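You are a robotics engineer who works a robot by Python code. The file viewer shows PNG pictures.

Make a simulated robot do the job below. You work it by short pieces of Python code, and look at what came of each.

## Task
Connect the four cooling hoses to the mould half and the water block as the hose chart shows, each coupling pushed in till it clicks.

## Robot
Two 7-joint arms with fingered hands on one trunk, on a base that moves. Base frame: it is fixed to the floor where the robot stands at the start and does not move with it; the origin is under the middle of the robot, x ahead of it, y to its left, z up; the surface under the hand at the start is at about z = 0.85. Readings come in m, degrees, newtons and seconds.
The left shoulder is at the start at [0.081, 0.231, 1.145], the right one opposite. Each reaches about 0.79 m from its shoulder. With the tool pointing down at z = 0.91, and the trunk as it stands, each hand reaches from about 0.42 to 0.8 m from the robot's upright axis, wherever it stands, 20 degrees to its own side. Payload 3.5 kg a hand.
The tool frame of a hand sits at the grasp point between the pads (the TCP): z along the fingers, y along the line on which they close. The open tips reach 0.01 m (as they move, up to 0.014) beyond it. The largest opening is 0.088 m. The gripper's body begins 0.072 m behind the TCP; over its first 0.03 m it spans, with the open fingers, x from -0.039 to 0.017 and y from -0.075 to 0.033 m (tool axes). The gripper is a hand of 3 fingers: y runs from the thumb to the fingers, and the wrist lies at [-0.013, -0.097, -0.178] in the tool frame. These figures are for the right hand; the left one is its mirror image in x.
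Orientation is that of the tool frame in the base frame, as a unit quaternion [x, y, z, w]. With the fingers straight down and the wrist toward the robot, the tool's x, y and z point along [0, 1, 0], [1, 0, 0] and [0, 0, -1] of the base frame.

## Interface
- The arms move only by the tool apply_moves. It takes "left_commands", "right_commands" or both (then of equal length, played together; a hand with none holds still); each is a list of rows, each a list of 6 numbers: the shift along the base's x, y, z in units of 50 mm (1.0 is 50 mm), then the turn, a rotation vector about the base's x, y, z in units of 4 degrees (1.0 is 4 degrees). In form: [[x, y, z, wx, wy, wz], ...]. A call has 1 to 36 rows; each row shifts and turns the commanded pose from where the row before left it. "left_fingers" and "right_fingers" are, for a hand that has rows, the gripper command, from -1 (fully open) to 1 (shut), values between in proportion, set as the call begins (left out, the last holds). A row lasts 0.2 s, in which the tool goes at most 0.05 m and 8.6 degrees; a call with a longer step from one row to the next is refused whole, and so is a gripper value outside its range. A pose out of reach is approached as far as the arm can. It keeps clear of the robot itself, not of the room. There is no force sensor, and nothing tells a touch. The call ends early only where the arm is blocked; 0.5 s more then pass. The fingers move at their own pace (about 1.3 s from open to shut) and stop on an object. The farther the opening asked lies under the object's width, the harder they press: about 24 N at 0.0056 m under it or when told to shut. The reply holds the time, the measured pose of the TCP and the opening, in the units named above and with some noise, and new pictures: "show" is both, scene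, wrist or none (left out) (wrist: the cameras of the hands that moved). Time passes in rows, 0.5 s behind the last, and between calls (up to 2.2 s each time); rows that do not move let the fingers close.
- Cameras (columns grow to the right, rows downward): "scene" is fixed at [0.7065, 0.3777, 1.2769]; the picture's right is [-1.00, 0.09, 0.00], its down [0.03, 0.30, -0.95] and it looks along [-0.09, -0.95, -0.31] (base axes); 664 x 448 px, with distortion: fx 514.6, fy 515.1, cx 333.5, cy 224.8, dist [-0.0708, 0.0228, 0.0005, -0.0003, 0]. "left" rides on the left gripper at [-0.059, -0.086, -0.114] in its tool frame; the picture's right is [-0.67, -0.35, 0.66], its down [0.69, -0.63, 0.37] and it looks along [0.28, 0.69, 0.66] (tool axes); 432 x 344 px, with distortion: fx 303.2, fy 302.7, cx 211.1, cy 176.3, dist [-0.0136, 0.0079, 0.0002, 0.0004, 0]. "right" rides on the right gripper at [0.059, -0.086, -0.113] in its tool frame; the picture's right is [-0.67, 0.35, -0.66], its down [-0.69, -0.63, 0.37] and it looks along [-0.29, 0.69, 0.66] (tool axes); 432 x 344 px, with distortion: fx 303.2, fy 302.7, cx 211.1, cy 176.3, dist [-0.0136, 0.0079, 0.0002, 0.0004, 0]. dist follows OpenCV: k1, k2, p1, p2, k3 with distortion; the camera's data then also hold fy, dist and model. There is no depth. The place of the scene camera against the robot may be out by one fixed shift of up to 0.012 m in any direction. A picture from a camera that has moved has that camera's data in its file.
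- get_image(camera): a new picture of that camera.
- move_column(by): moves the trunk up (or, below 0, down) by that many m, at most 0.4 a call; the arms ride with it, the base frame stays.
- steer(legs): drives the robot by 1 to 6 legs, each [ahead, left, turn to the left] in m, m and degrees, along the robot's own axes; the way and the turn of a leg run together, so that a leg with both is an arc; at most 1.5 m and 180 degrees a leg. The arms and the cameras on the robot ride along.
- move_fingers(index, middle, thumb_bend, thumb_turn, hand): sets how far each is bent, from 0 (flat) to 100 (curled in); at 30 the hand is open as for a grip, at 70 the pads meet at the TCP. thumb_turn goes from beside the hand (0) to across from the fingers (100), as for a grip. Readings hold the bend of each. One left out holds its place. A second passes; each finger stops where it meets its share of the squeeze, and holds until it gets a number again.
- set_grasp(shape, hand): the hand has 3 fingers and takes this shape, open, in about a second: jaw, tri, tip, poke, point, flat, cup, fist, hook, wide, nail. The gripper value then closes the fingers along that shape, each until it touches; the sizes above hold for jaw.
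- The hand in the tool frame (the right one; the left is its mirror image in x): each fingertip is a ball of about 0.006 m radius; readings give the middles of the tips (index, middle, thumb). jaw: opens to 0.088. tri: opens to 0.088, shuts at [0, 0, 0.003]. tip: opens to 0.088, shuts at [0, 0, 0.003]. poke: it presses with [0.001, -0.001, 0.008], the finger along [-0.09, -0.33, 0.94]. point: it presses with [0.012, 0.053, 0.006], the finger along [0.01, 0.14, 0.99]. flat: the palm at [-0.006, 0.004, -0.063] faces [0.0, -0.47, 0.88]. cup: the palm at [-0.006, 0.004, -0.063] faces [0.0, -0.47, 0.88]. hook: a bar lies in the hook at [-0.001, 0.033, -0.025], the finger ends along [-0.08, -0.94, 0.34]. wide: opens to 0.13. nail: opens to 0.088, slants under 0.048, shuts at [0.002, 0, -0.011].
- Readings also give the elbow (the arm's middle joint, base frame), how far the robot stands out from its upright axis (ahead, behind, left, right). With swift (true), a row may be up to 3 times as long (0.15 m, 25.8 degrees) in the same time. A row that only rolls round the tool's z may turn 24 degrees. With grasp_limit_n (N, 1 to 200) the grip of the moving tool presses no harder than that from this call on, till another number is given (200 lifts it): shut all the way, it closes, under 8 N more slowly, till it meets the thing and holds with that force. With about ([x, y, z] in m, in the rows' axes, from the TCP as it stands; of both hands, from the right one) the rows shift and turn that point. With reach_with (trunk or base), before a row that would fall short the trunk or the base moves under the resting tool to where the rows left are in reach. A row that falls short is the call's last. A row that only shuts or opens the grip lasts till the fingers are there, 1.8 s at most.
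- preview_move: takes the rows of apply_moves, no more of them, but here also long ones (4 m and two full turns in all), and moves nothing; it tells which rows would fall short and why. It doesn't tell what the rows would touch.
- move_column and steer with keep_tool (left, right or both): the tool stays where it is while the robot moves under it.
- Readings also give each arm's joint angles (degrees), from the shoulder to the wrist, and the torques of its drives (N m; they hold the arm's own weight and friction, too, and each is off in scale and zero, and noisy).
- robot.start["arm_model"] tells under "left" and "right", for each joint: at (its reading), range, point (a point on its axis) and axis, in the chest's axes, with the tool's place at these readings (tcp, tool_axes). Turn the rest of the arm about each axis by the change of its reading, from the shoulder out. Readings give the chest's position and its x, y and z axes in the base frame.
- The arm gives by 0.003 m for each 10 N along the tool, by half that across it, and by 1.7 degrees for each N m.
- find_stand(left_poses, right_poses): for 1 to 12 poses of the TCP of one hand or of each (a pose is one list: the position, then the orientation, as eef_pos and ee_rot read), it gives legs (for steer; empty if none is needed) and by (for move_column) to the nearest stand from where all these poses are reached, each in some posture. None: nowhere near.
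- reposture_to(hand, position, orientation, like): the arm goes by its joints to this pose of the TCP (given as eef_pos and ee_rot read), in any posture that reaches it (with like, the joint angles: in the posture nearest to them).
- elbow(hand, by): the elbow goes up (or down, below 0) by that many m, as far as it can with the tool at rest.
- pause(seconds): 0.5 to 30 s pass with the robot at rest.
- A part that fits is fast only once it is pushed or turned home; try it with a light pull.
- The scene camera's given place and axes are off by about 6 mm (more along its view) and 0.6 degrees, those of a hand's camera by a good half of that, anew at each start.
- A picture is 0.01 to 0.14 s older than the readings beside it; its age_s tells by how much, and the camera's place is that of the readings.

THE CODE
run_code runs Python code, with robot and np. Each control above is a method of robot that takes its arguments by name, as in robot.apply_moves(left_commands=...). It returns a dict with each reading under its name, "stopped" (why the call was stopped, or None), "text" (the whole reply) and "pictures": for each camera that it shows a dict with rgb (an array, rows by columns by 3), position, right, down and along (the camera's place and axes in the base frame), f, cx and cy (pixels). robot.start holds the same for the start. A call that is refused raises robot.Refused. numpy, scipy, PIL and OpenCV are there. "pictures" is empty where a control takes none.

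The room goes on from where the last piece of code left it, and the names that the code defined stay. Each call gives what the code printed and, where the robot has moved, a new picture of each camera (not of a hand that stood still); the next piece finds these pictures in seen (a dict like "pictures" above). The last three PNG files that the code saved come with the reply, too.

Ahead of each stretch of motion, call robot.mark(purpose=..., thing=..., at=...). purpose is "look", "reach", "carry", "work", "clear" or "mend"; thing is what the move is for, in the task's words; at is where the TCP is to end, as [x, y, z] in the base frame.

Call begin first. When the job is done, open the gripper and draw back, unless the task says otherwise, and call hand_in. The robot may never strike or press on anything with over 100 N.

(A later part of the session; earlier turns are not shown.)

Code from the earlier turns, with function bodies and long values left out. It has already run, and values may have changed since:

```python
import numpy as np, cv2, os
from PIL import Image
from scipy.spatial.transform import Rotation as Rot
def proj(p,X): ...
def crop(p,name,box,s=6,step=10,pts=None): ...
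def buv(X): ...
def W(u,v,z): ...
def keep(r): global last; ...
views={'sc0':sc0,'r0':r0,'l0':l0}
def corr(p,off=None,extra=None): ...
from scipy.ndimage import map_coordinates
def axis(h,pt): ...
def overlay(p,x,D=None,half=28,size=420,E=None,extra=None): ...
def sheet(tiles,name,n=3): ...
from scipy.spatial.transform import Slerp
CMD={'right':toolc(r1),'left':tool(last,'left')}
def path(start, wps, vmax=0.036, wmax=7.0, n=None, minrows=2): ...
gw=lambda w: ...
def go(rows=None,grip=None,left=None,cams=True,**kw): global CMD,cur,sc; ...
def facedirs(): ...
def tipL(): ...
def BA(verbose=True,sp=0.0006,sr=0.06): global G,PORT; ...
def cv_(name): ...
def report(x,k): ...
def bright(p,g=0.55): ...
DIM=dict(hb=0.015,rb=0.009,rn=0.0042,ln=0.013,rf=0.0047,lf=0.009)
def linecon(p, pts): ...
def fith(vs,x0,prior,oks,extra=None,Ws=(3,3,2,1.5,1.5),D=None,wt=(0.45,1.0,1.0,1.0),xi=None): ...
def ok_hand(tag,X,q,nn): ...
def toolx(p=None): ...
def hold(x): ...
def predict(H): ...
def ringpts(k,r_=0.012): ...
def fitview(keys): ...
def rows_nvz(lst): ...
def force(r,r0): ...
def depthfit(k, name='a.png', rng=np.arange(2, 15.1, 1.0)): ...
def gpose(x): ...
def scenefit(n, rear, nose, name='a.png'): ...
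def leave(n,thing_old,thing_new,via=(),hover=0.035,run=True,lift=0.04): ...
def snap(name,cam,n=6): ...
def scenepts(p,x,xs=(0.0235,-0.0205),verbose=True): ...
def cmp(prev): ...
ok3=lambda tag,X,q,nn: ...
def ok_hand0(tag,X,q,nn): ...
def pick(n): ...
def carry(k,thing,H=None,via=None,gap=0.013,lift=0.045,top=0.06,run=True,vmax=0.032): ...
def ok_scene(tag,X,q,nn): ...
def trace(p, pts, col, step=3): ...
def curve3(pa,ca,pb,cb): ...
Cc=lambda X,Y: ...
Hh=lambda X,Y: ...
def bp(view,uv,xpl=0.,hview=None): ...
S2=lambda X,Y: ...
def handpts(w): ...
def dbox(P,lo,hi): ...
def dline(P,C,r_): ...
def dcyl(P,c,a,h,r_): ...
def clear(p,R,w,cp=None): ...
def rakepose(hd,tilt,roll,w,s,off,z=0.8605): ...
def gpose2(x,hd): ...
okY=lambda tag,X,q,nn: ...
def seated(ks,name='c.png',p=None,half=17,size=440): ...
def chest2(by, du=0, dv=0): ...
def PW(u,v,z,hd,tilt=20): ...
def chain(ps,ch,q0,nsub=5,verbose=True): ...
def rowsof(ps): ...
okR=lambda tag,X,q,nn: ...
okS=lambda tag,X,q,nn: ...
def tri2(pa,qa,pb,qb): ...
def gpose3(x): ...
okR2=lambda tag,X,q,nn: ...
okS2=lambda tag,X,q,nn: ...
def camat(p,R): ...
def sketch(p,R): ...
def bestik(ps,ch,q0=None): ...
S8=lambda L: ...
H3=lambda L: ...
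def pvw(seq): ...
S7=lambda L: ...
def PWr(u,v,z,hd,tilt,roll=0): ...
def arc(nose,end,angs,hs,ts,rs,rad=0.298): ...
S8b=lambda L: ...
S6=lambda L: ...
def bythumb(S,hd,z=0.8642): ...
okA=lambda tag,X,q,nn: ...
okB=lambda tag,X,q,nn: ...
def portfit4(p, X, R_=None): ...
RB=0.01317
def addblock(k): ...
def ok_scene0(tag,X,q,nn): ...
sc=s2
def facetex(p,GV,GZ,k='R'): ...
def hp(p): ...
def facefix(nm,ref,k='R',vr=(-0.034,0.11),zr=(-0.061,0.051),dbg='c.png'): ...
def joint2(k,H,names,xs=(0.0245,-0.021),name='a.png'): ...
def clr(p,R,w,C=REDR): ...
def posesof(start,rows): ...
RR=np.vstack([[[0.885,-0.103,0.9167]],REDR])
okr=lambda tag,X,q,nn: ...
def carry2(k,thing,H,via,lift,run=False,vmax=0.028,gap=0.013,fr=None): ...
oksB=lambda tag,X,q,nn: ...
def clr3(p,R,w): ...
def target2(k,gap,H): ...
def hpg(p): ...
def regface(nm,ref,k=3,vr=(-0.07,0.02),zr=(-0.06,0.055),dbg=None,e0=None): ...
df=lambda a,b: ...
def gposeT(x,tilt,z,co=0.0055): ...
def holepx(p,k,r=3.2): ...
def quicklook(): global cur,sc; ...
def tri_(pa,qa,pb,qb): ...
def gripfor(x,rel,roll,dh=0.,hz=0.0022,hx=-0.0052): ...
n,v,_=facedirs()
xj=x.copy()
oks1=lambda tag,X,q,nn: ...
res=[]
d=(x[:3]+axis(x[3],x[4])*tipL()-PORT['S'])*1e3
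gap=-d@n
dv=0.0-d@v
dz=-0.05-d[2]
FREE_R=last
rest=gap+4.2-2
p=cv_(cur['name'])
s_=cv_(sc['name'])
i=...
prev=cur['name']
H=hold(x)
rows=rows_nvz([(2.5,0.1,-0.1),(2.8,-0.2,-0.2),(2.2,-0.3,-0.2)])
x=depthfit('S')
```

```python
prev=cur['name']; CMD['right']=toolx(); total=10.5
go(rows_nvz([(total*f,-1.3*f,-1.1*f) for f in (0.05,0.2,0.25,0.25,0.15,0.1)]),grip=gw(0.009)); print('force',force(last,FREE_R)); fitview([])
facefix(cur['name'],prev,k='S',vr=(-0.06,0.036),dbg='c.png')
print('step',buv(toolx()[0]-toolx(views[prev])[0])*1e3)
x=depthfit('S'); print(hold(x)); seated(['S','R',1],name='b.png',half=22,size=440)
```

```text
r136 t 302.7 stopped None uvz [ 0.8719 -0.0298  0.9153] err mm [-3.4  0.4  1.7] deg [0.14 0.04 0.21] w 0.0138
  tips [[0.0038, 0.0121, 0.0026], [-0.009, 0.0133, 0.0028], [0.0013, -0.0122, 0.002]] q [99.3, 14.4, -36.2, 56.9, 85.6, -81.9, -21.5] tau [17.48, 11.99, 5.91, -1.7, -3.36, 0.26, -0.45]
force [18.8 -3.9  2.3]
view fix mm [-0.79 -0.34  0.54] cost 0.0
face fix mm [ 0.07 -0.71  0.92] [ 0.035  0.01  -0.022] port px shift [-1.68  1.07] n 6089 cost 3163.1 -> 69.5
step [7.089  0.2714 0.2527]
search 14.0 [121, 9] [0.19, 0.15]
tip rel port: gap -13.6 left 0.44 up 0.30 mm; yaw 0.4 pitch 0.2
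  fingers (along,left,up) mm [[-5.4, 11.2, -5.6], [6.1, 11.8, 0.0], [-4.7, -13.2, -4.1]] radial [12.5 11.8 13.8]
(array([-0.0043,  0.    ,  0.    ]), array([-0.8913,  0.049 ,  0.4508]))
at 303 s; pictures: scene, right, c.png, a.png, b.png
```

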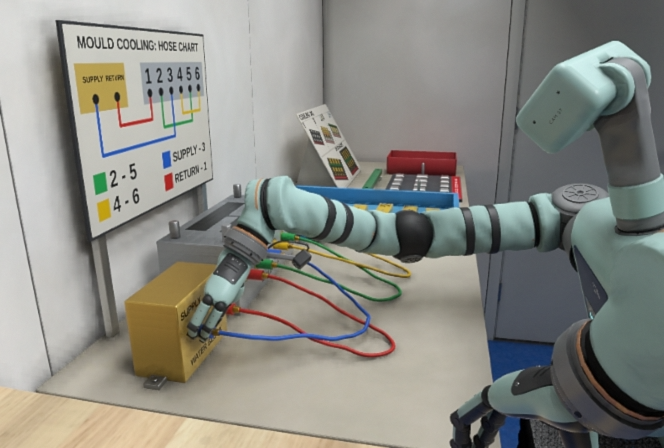

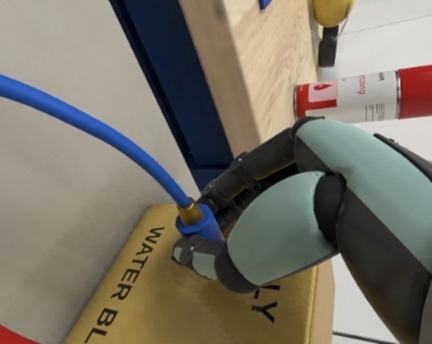

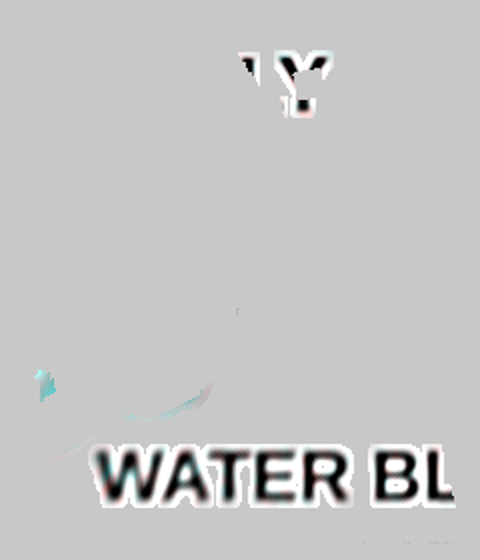

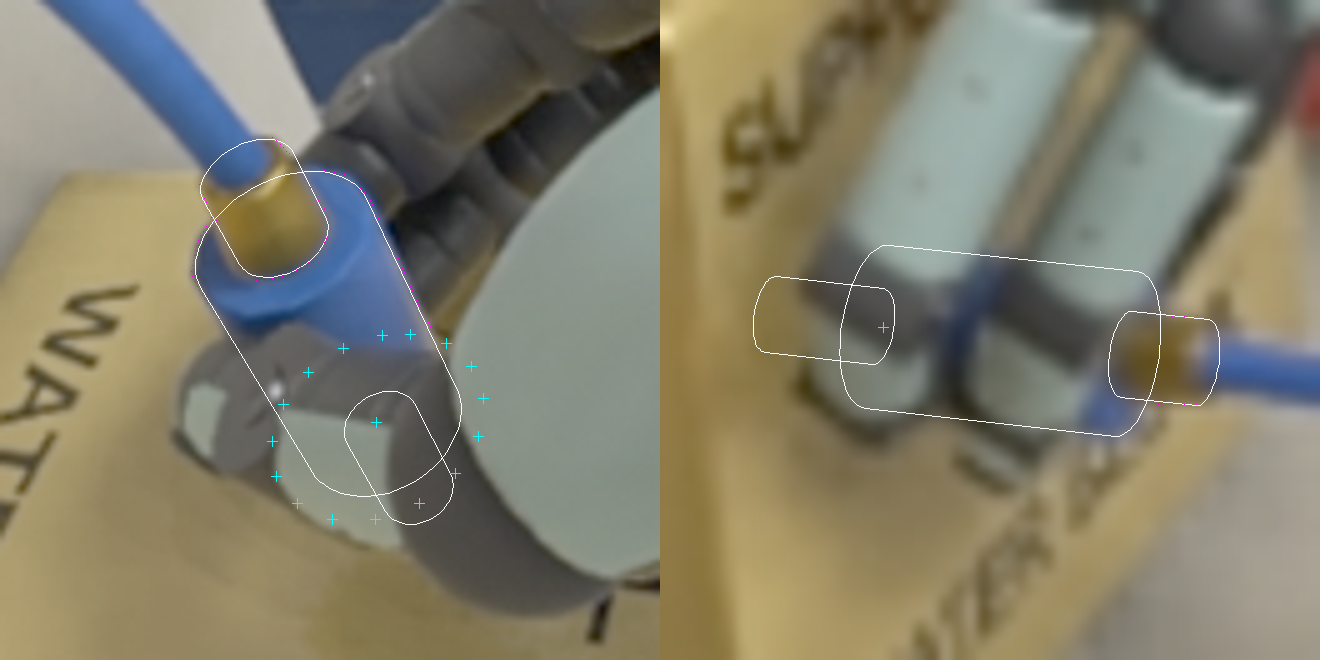

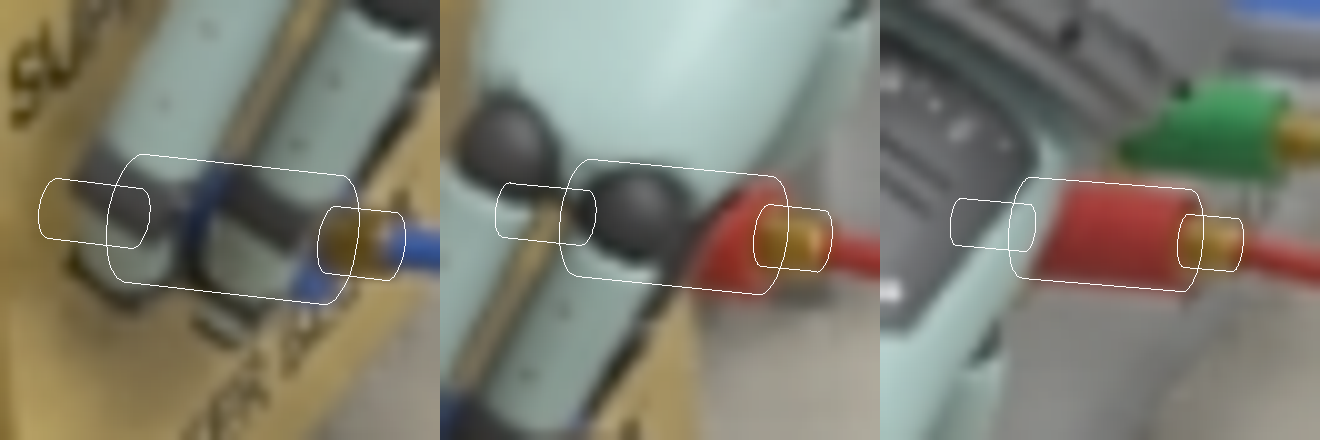

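```python
prev=cur['name']; total=11.
robot.mark(purpose='work',thing='blue hose coupling at SUPPLY',at=list(map(float,toolx()[0]-n*0.004)))
go(rows_nvz([(-total*f,2.4*f,1.2*f) for f in (0.4,0.4,0.2)])); print('force',force(last,FREE_R)); fitview([])
facefix(cur['name'],prev,k='S',vr=(-0.06,0.036),dbg=None)
print('step',buv(toolx()[0]-toolx(views[prev])[0])*1e3)
x=depthfit('S'); print(hold(x)); seated(['S','R',1],name='b.png',half=22,size=440)
```

```text
r137 t 303.7 stopped None uvz [ 0.8698 -0.029   0.9152] err mm [ 5.5 -1.3  0.3] deg [ 0.01 -0.17 -0.24] w 0.014
  tips [[0.0063, 0.0108, 0.0028], [-0.009, 0.0139, 0.0029], [-0.0004, -0.0127, 0.0021]] q [98.5, 15.2, -36.6, 60.3, 84.7, -82.6, -18.7] tau [13.88, 2.93, 3.11, 2.64, 0.64, -0.42, 0.28]
force [-6.1 -3.3 -2.9]
view fix mm [-0.86  0.35 -0.51] cost 0.0
face fix mm [-1.19  0.36  0.29] [-0.041  0.053  0.03 ] port px shift [0.39 0.13] n 6225 cost 248.5 -> 45.8
step [-1.8794 -0.9179 -0.868 ]
search 14.0 [115, 9] [0.18, 0.14]
tip rel port: gap -13.1 left 0.63 up 0.33 mm; yaw 2.0 pitch 0.9
  fingers (along,left,up) mm [[-9.0, 11.6, -6.6], [5.0, 13.5, 0.1], [-5.3, -12.3, -3.1]] radial [13.4 13.5 12.7]
(array([-0.0059,  0.0005,  0.0002]), array([-0.8929,  0.0857,  0.4421]))
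at 304 s; pictures: scene, a.png, b.png
```

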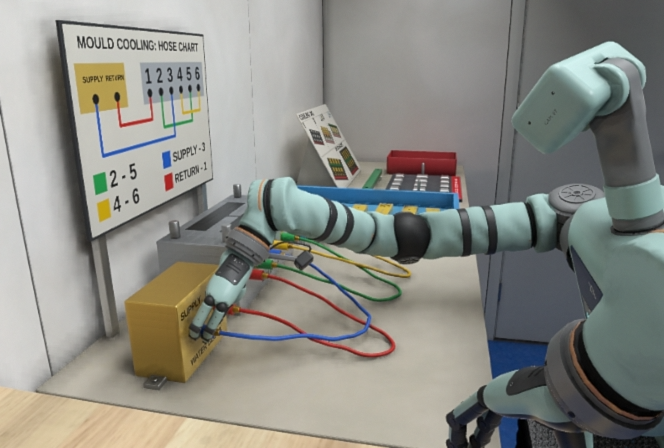

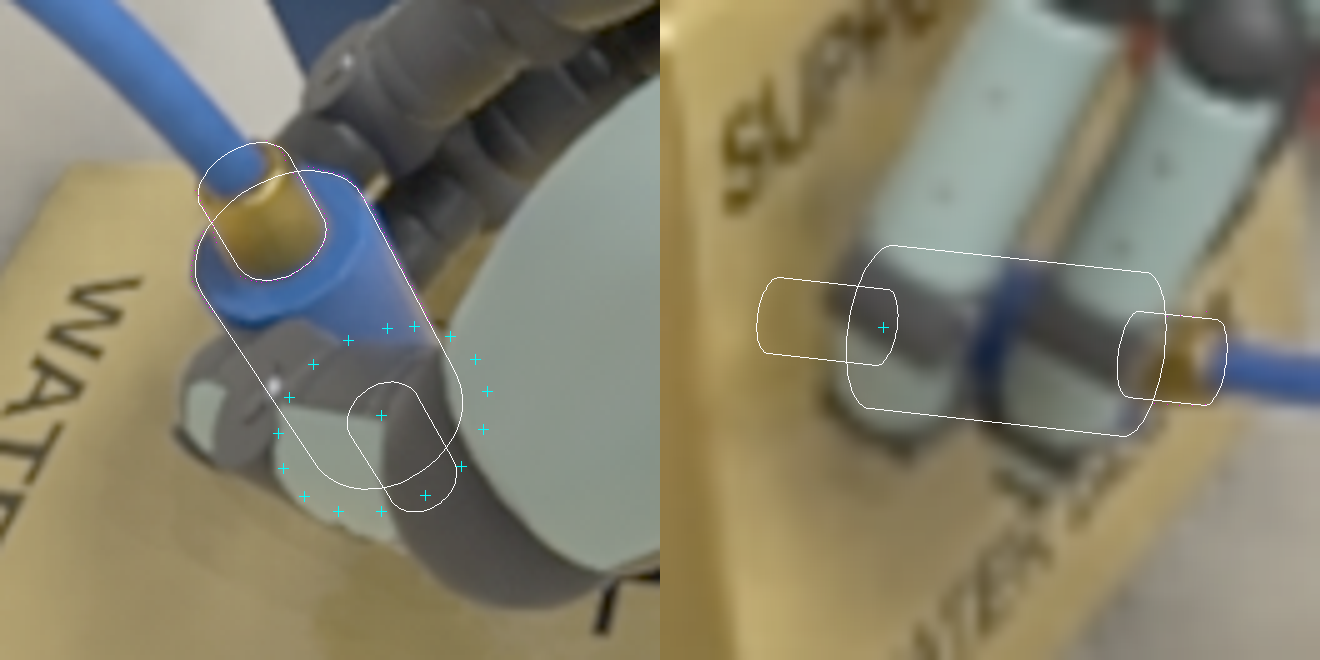

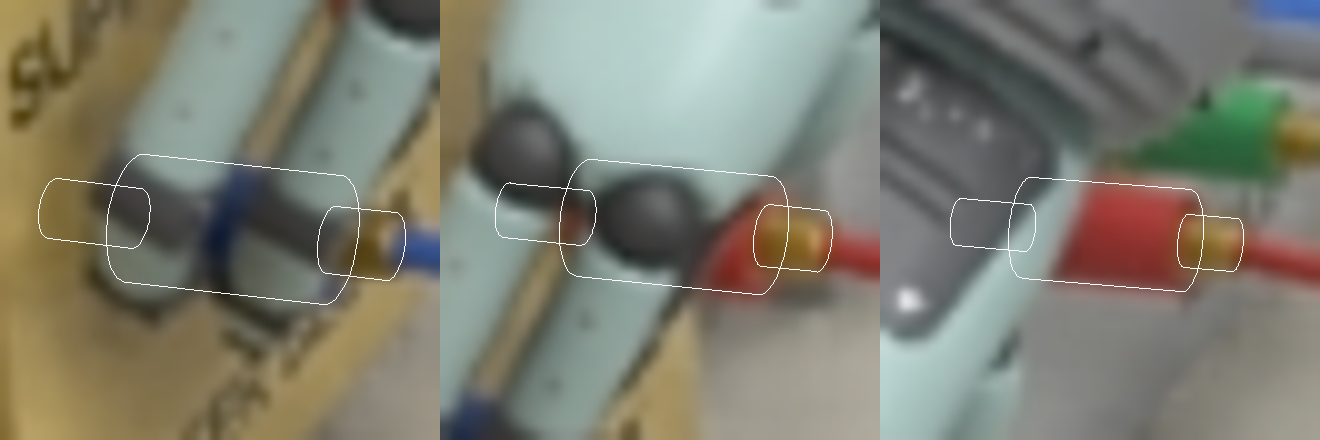

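```python
p_,R_=toolx(); st=(p_-0.004*n,R_); fp,fR=PW(0.67,-0.16,1.03,0,20); mid=Slerp([0,1],Rot.from_matrix([R_,fR]))
wps=[(p_+[0,0,0.04]-0.022*n,R_),(W(0.78,-0.07,1.0),mid(0.5).as_matrix()),(fp,fR)]
rows=path(st,wps,vmax=0.036); pv=robot.preview_move(right_commands=rows)['text'].split('\n')[0]; print(len(rows),pv)
for j,(q_,Rq) in enumerate(posesof(st,rows)):
    w_=min(0.088,0.036+0.014*(j+1)); print(buv(q_),clear(q_,Rq,w_)['block'],clr(q_,Rq,w_,RR))
assert pv.startswith('every')
CMD['right']=st; robot.mark(purpose='clear',thing='blue hose coupling at SUPPLY',at=list(map(float,fp)))
go([[0]*6],grip=gw(0.036),cams=False); go(rows,grip=-1)
print('elbow',buv(np.array(last['right_elbow'])))
seated(['S','R',1,2,3,4,5,6],name='a.png',half=20,size=440)
Image.fromarray(sc['rgb']).resize((1328,896),Image.LANCZOS).save('b.png')
crop(sc,'c.png',(170,200,430,380),5)
```

```text
9 every row is in reach
[ 0.862  -0.0282  0.9263] 10 middle 33 thumb
[ 0.8491 -0.0291  0.9525] 22 middle 39 thumb
[ 0.8238 -0.0416  0.9767] 48 middle 54 thumb
[ 0.7916 -0.0622  0.995 ] 84 middle 75 thumb
[ 0.7614 -0.0829  1.0074] 117 middle 96 thumb
[ 0.7315 -0.1057  1.018 ] 149 middle 110 index
[ 0.7016 -0.131   1.0261] 180 middle 123 middle
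[ 0.6791 -0.1515  1.0294] 203 middle 136 middle
[ 0.67 -0.16  1.03] 212 middle 142 middle
  moving right 20
  moving right 15
r138 t 307.3 stopped None uvz [ 0.6707 -0.1599  1.0291] err mm [ 0.7  0.1 -0.9] deg [-0.17  0.17 -0.34] w 0.0813
  tips [[0.0052, 0.0494, 0.0035], [-0.0078, 0.0498, 0.0025], [0.0003, -0.0498, 0.0013]] q [98.7, 47.8, -31.9, 112.8, 123.3, -105.5, 22.6] tau [12.69, 3.59, 4.85, -1.08, -0.12, 0.14, 0.03]
elbow [ 0.5948 -0.4861  1.0273]
at 310 s; pictures: scene, right, a.png, b.png, c.png
```

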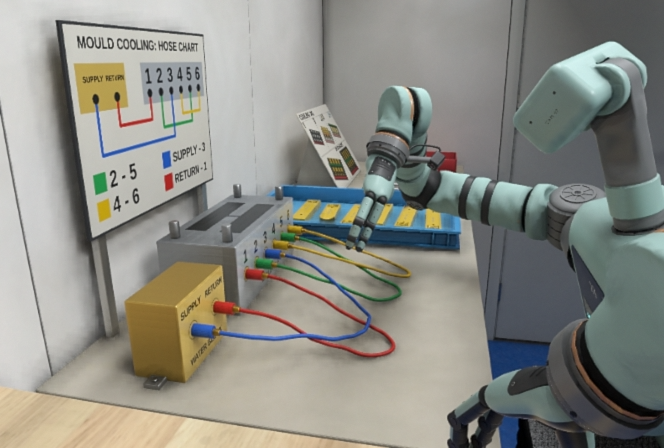

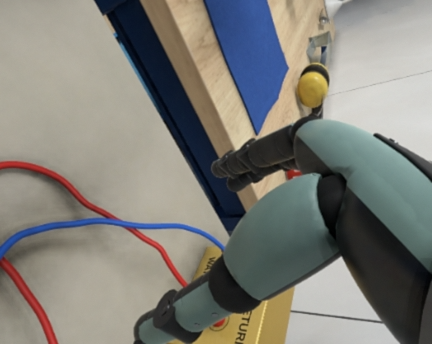

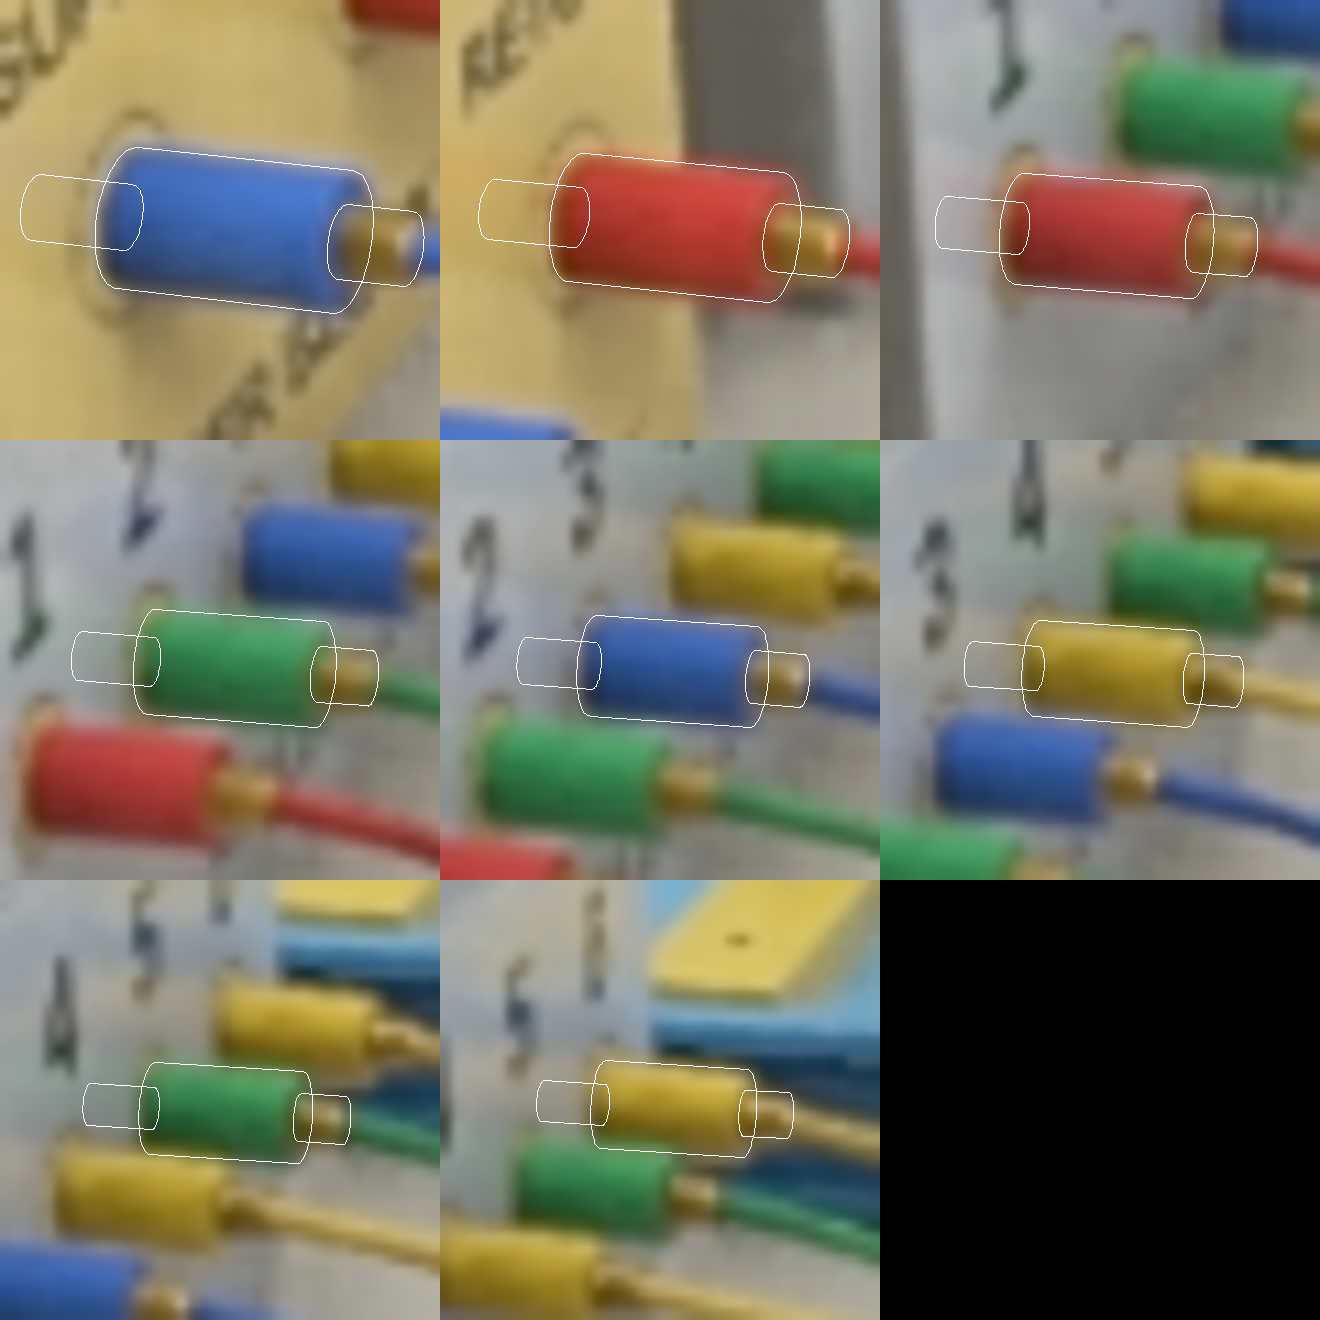

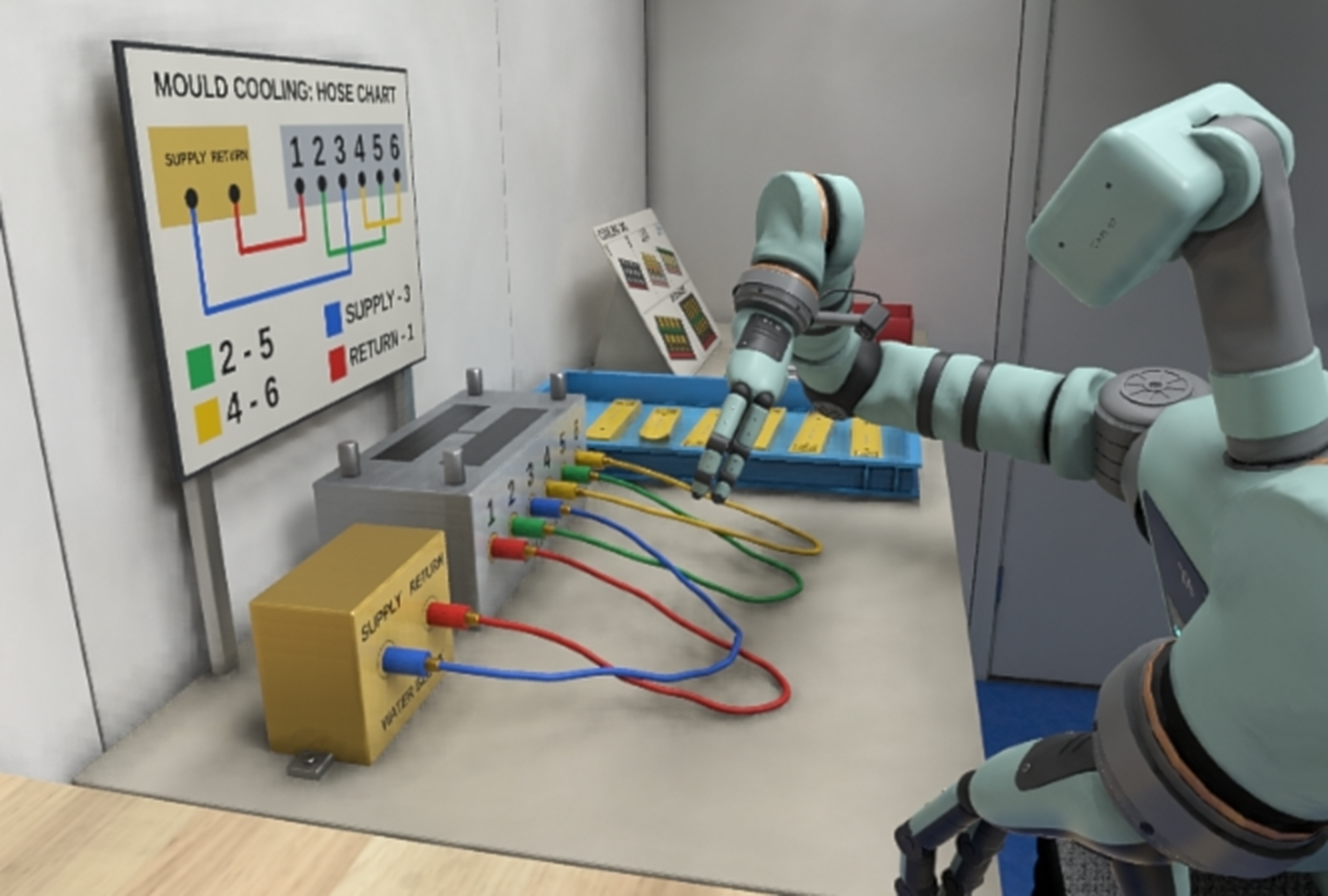

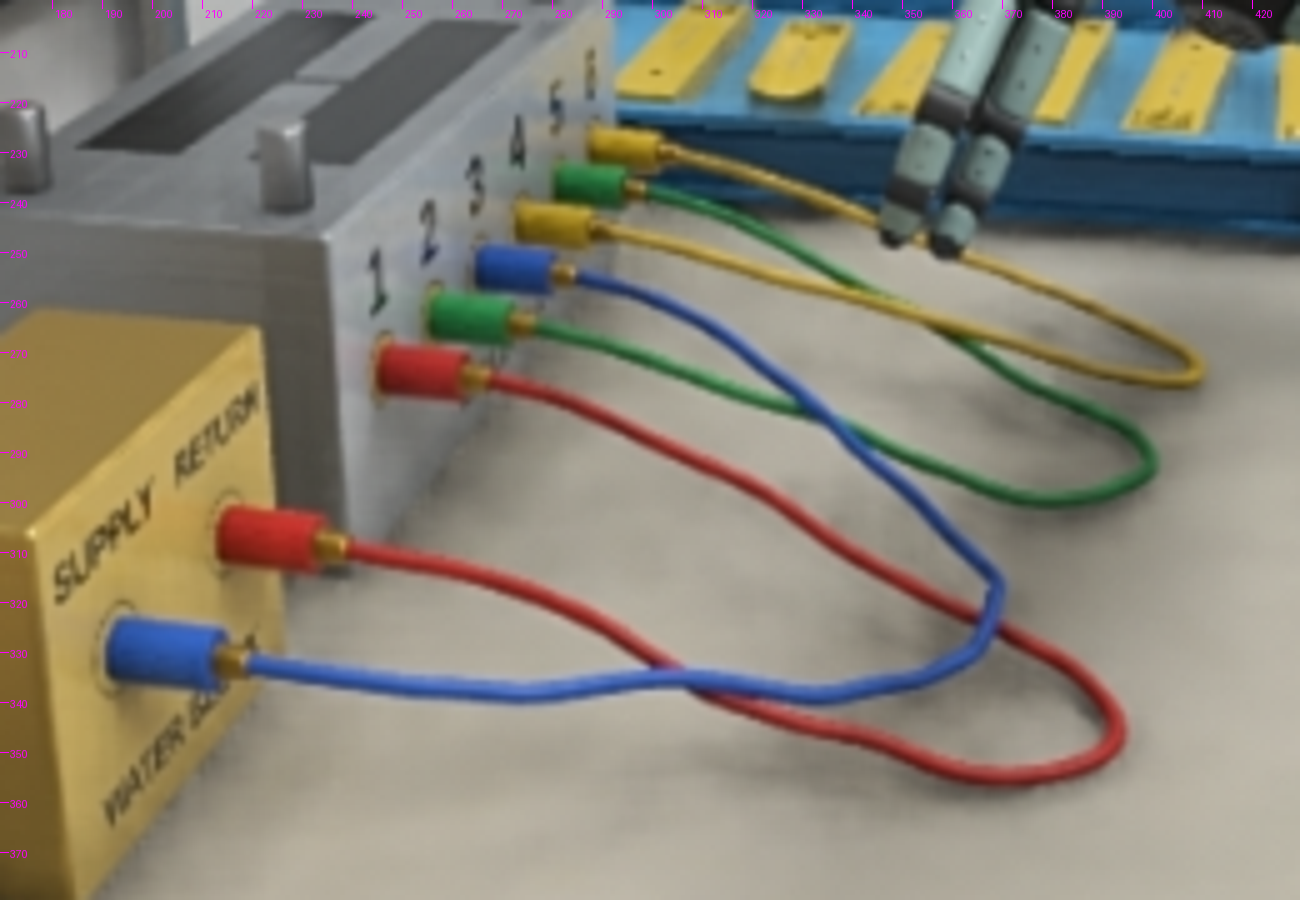

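```python
s_=corr(snap('scend','scene',6)); n,v,yd=facedirs()
for k in ['S','R',1,2,3,4,5,6]:
    x0=np.r_[PORT[k]-n*DIM['hb'],np.radians(yd),0]
    def ex(x,k=k):
        a=axis(x[3],x[4]); P=x[:3]+a*((PORT[k]-x[:3])@n)/(a@n)-PORT[k]; return [P@v/0.0002,P[2]/0.0004]
    x,i=fith([s_],x0,np.array([.004,.004,.004,.02,.03]),[lambda tag,X,q,nn:tag in('body','fer')],extra=ex,Ws=(2,1.5,1.5),wt=(1,))
    print(k,'depth %.1f mm'%((x[:3]+axis(x[3],x[4])*tipL()-PORT[k])@n*1e3),i['n'],i['med'])
first=robot.start['pictures']['scene']['rgb'] if robot.start.get('pictures') else views['sc1']['rgb']
Image.fromarray(np.vstack([first,s_['rgb']])).resize((996,1344),Image.LANCZOS).save('a.png')
```

```text
S depth 12.3 mm [79] [0.09]
R depth 13.2 mm [71] [0.16]
1 depth 12.8 mm [61] [0.16]
2 depth 12.8 mm [61] [0.27]
3 depth 13.0 mm [57] [0.18]
4 depth 13.8 mm [50] [0.12]
5 depth 13.4 mm [50] [0.19]
6 depth 13.4 mm [48] [0.32]
at 312 s; pictures: a.png
```

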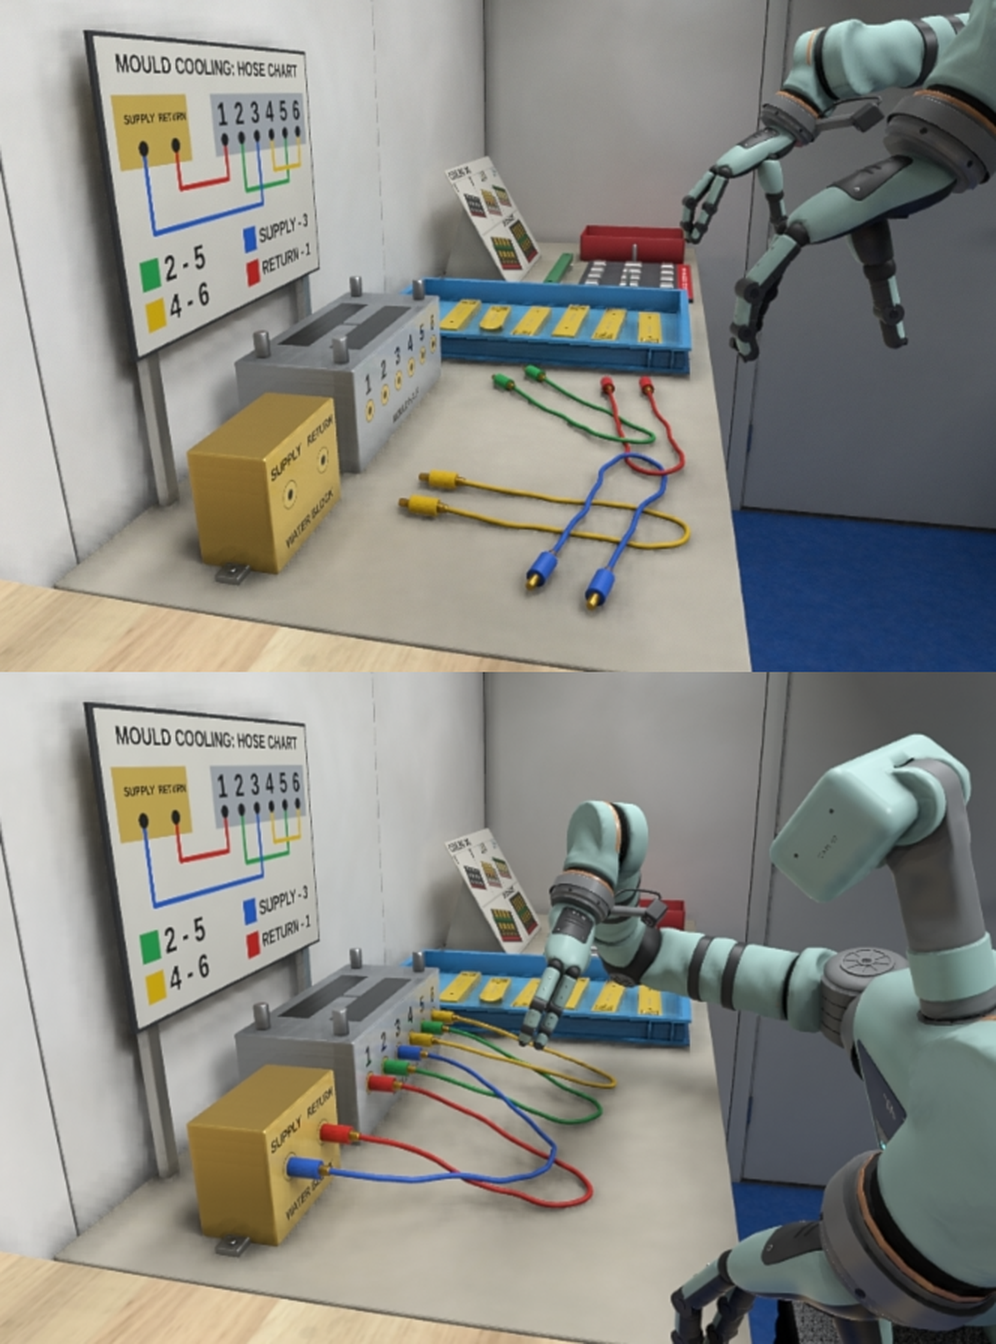

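```python
s2=snap('scend2','scene',6)
A=views['sc138']['rgb'].astype(np.float32); B=s2['rgb'].astype(np.float32); B*=A.mean((0,1))/B.mean((0,1))
def shift(a,b,box):
    x0_,y0_,x1_,y1_=box; ga=cv2.GaussianBlur(a,(0,0),0.8); gb=cv2.GaussianBlur(b,(0,0),0.8); gy,gx=np.gradient(ga,axis=(0,1)); sl=(slice(y0_,y1_),slice(x0_,x1_))
    return np.linalg.lstsq(np.c_[gx[sl].ravel(),gy[sl].ravel(),np.ones(gx[sl].size)],-(gb-ga)[sl].ravel(),rcond=None)[0][:2]
print('SUPPLY coupling shift px since letting go',shift(A,B,(188,320,222,340)),'RETURN',shift(A,B,(210,298,242,316)))
s2c=corr(s2)
for k in ['S','R']:
    x0=np.r_[PORT[k]-n*DIM['hb'],np.radians(yd),0]; t_=np.arange(-0.032,0.024,0.001); P_=x0[:3]+t_[:,None]*n; uv=proj(s2c,P_); im=s2['rgb'].astype(float)
    c_=(im[...,2]-im[...,0]) if k=='S' else (im[...,0]-im[...,1]); pr=map_coordinates(c_,[uv[:,1],uv[:,0]],order=1); m=0.5*(pr.max()+np.percentile(pr,10))
    cr=[round(float((t_[j]+(m-pr[j])/(pr[j+1]-pr[j])*0.001)*1e3),1) for j in range(len(pr)-1) if (pr[j]-m)*(pr[j+1]-m)<0]; print(k,'colour edges along the axis, mm',cr)
D=np.clip(128+3*(cv2.GaussianBlur(B-A,(0,0),1)),0,255).astype(np.uint8)
Image.fromarray(np.vstack([s2['rgb'][200:380,170:430],D[200:380,170:430]])).resize((1040,1440),Image.LANCZOS).save('a.png')
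```

```text
SUPPLY coupling shift px since letting go [ 0.0069 -0.0014] RETURN [-0.0033  0.0034]
S colour edges along the axis, mm [-24.8, -13.9, 18.2]
R colour edges along the axis, mm [-26.3, -13.0, 16.9]
at 315 s; pictures: a.png
```

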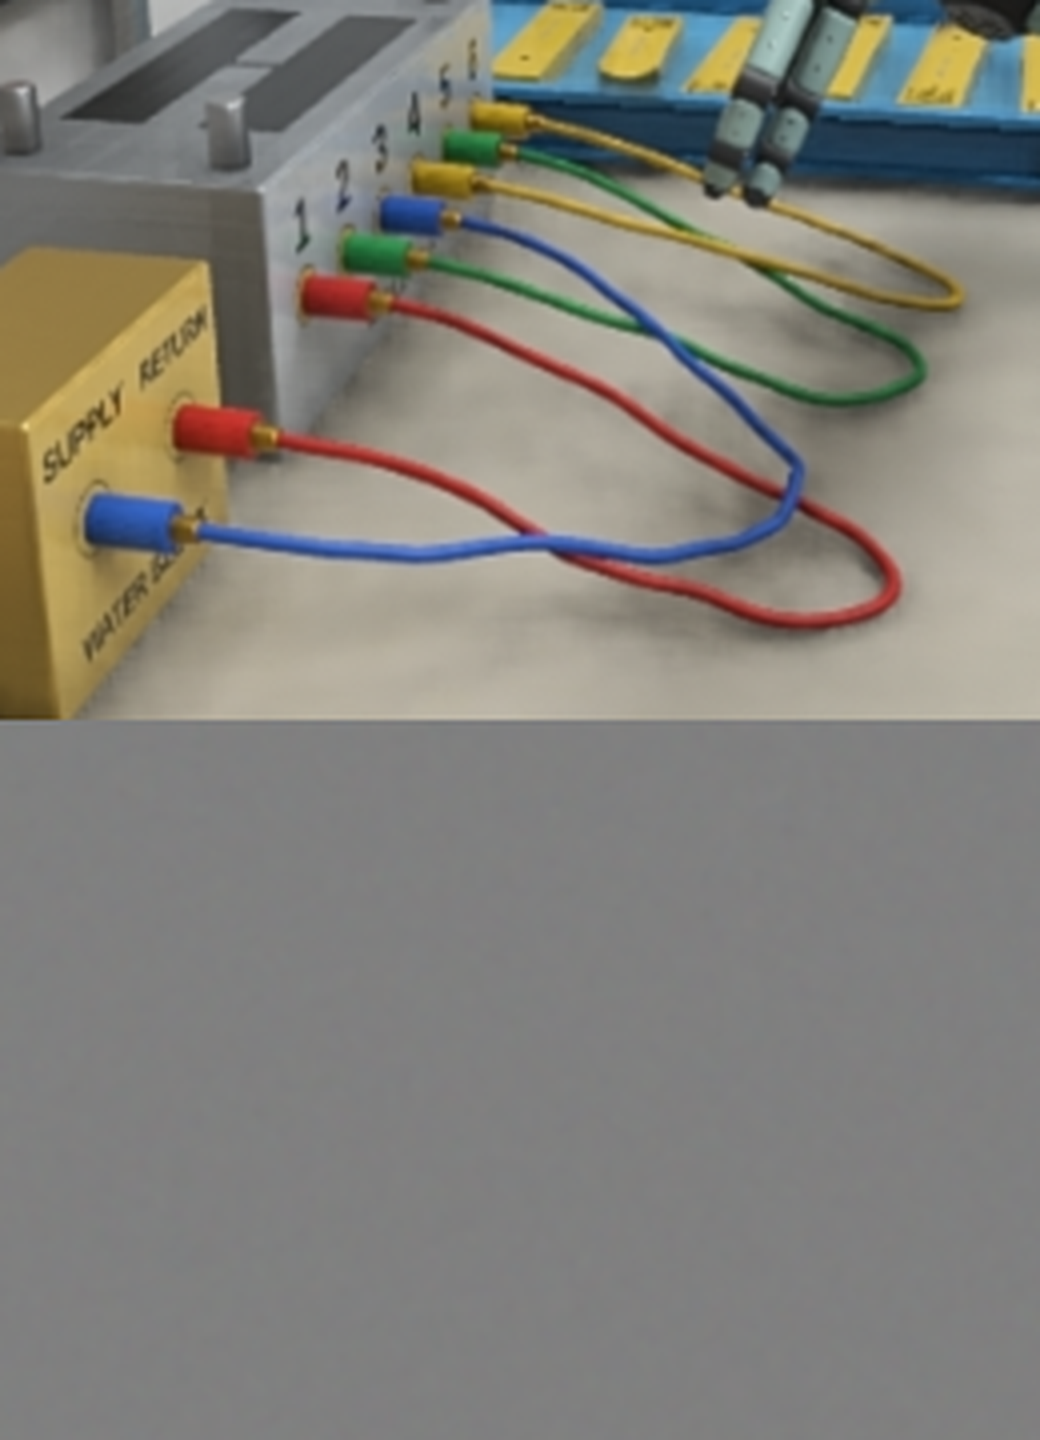

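Request:
hand_in()

```text
Handed in.
```

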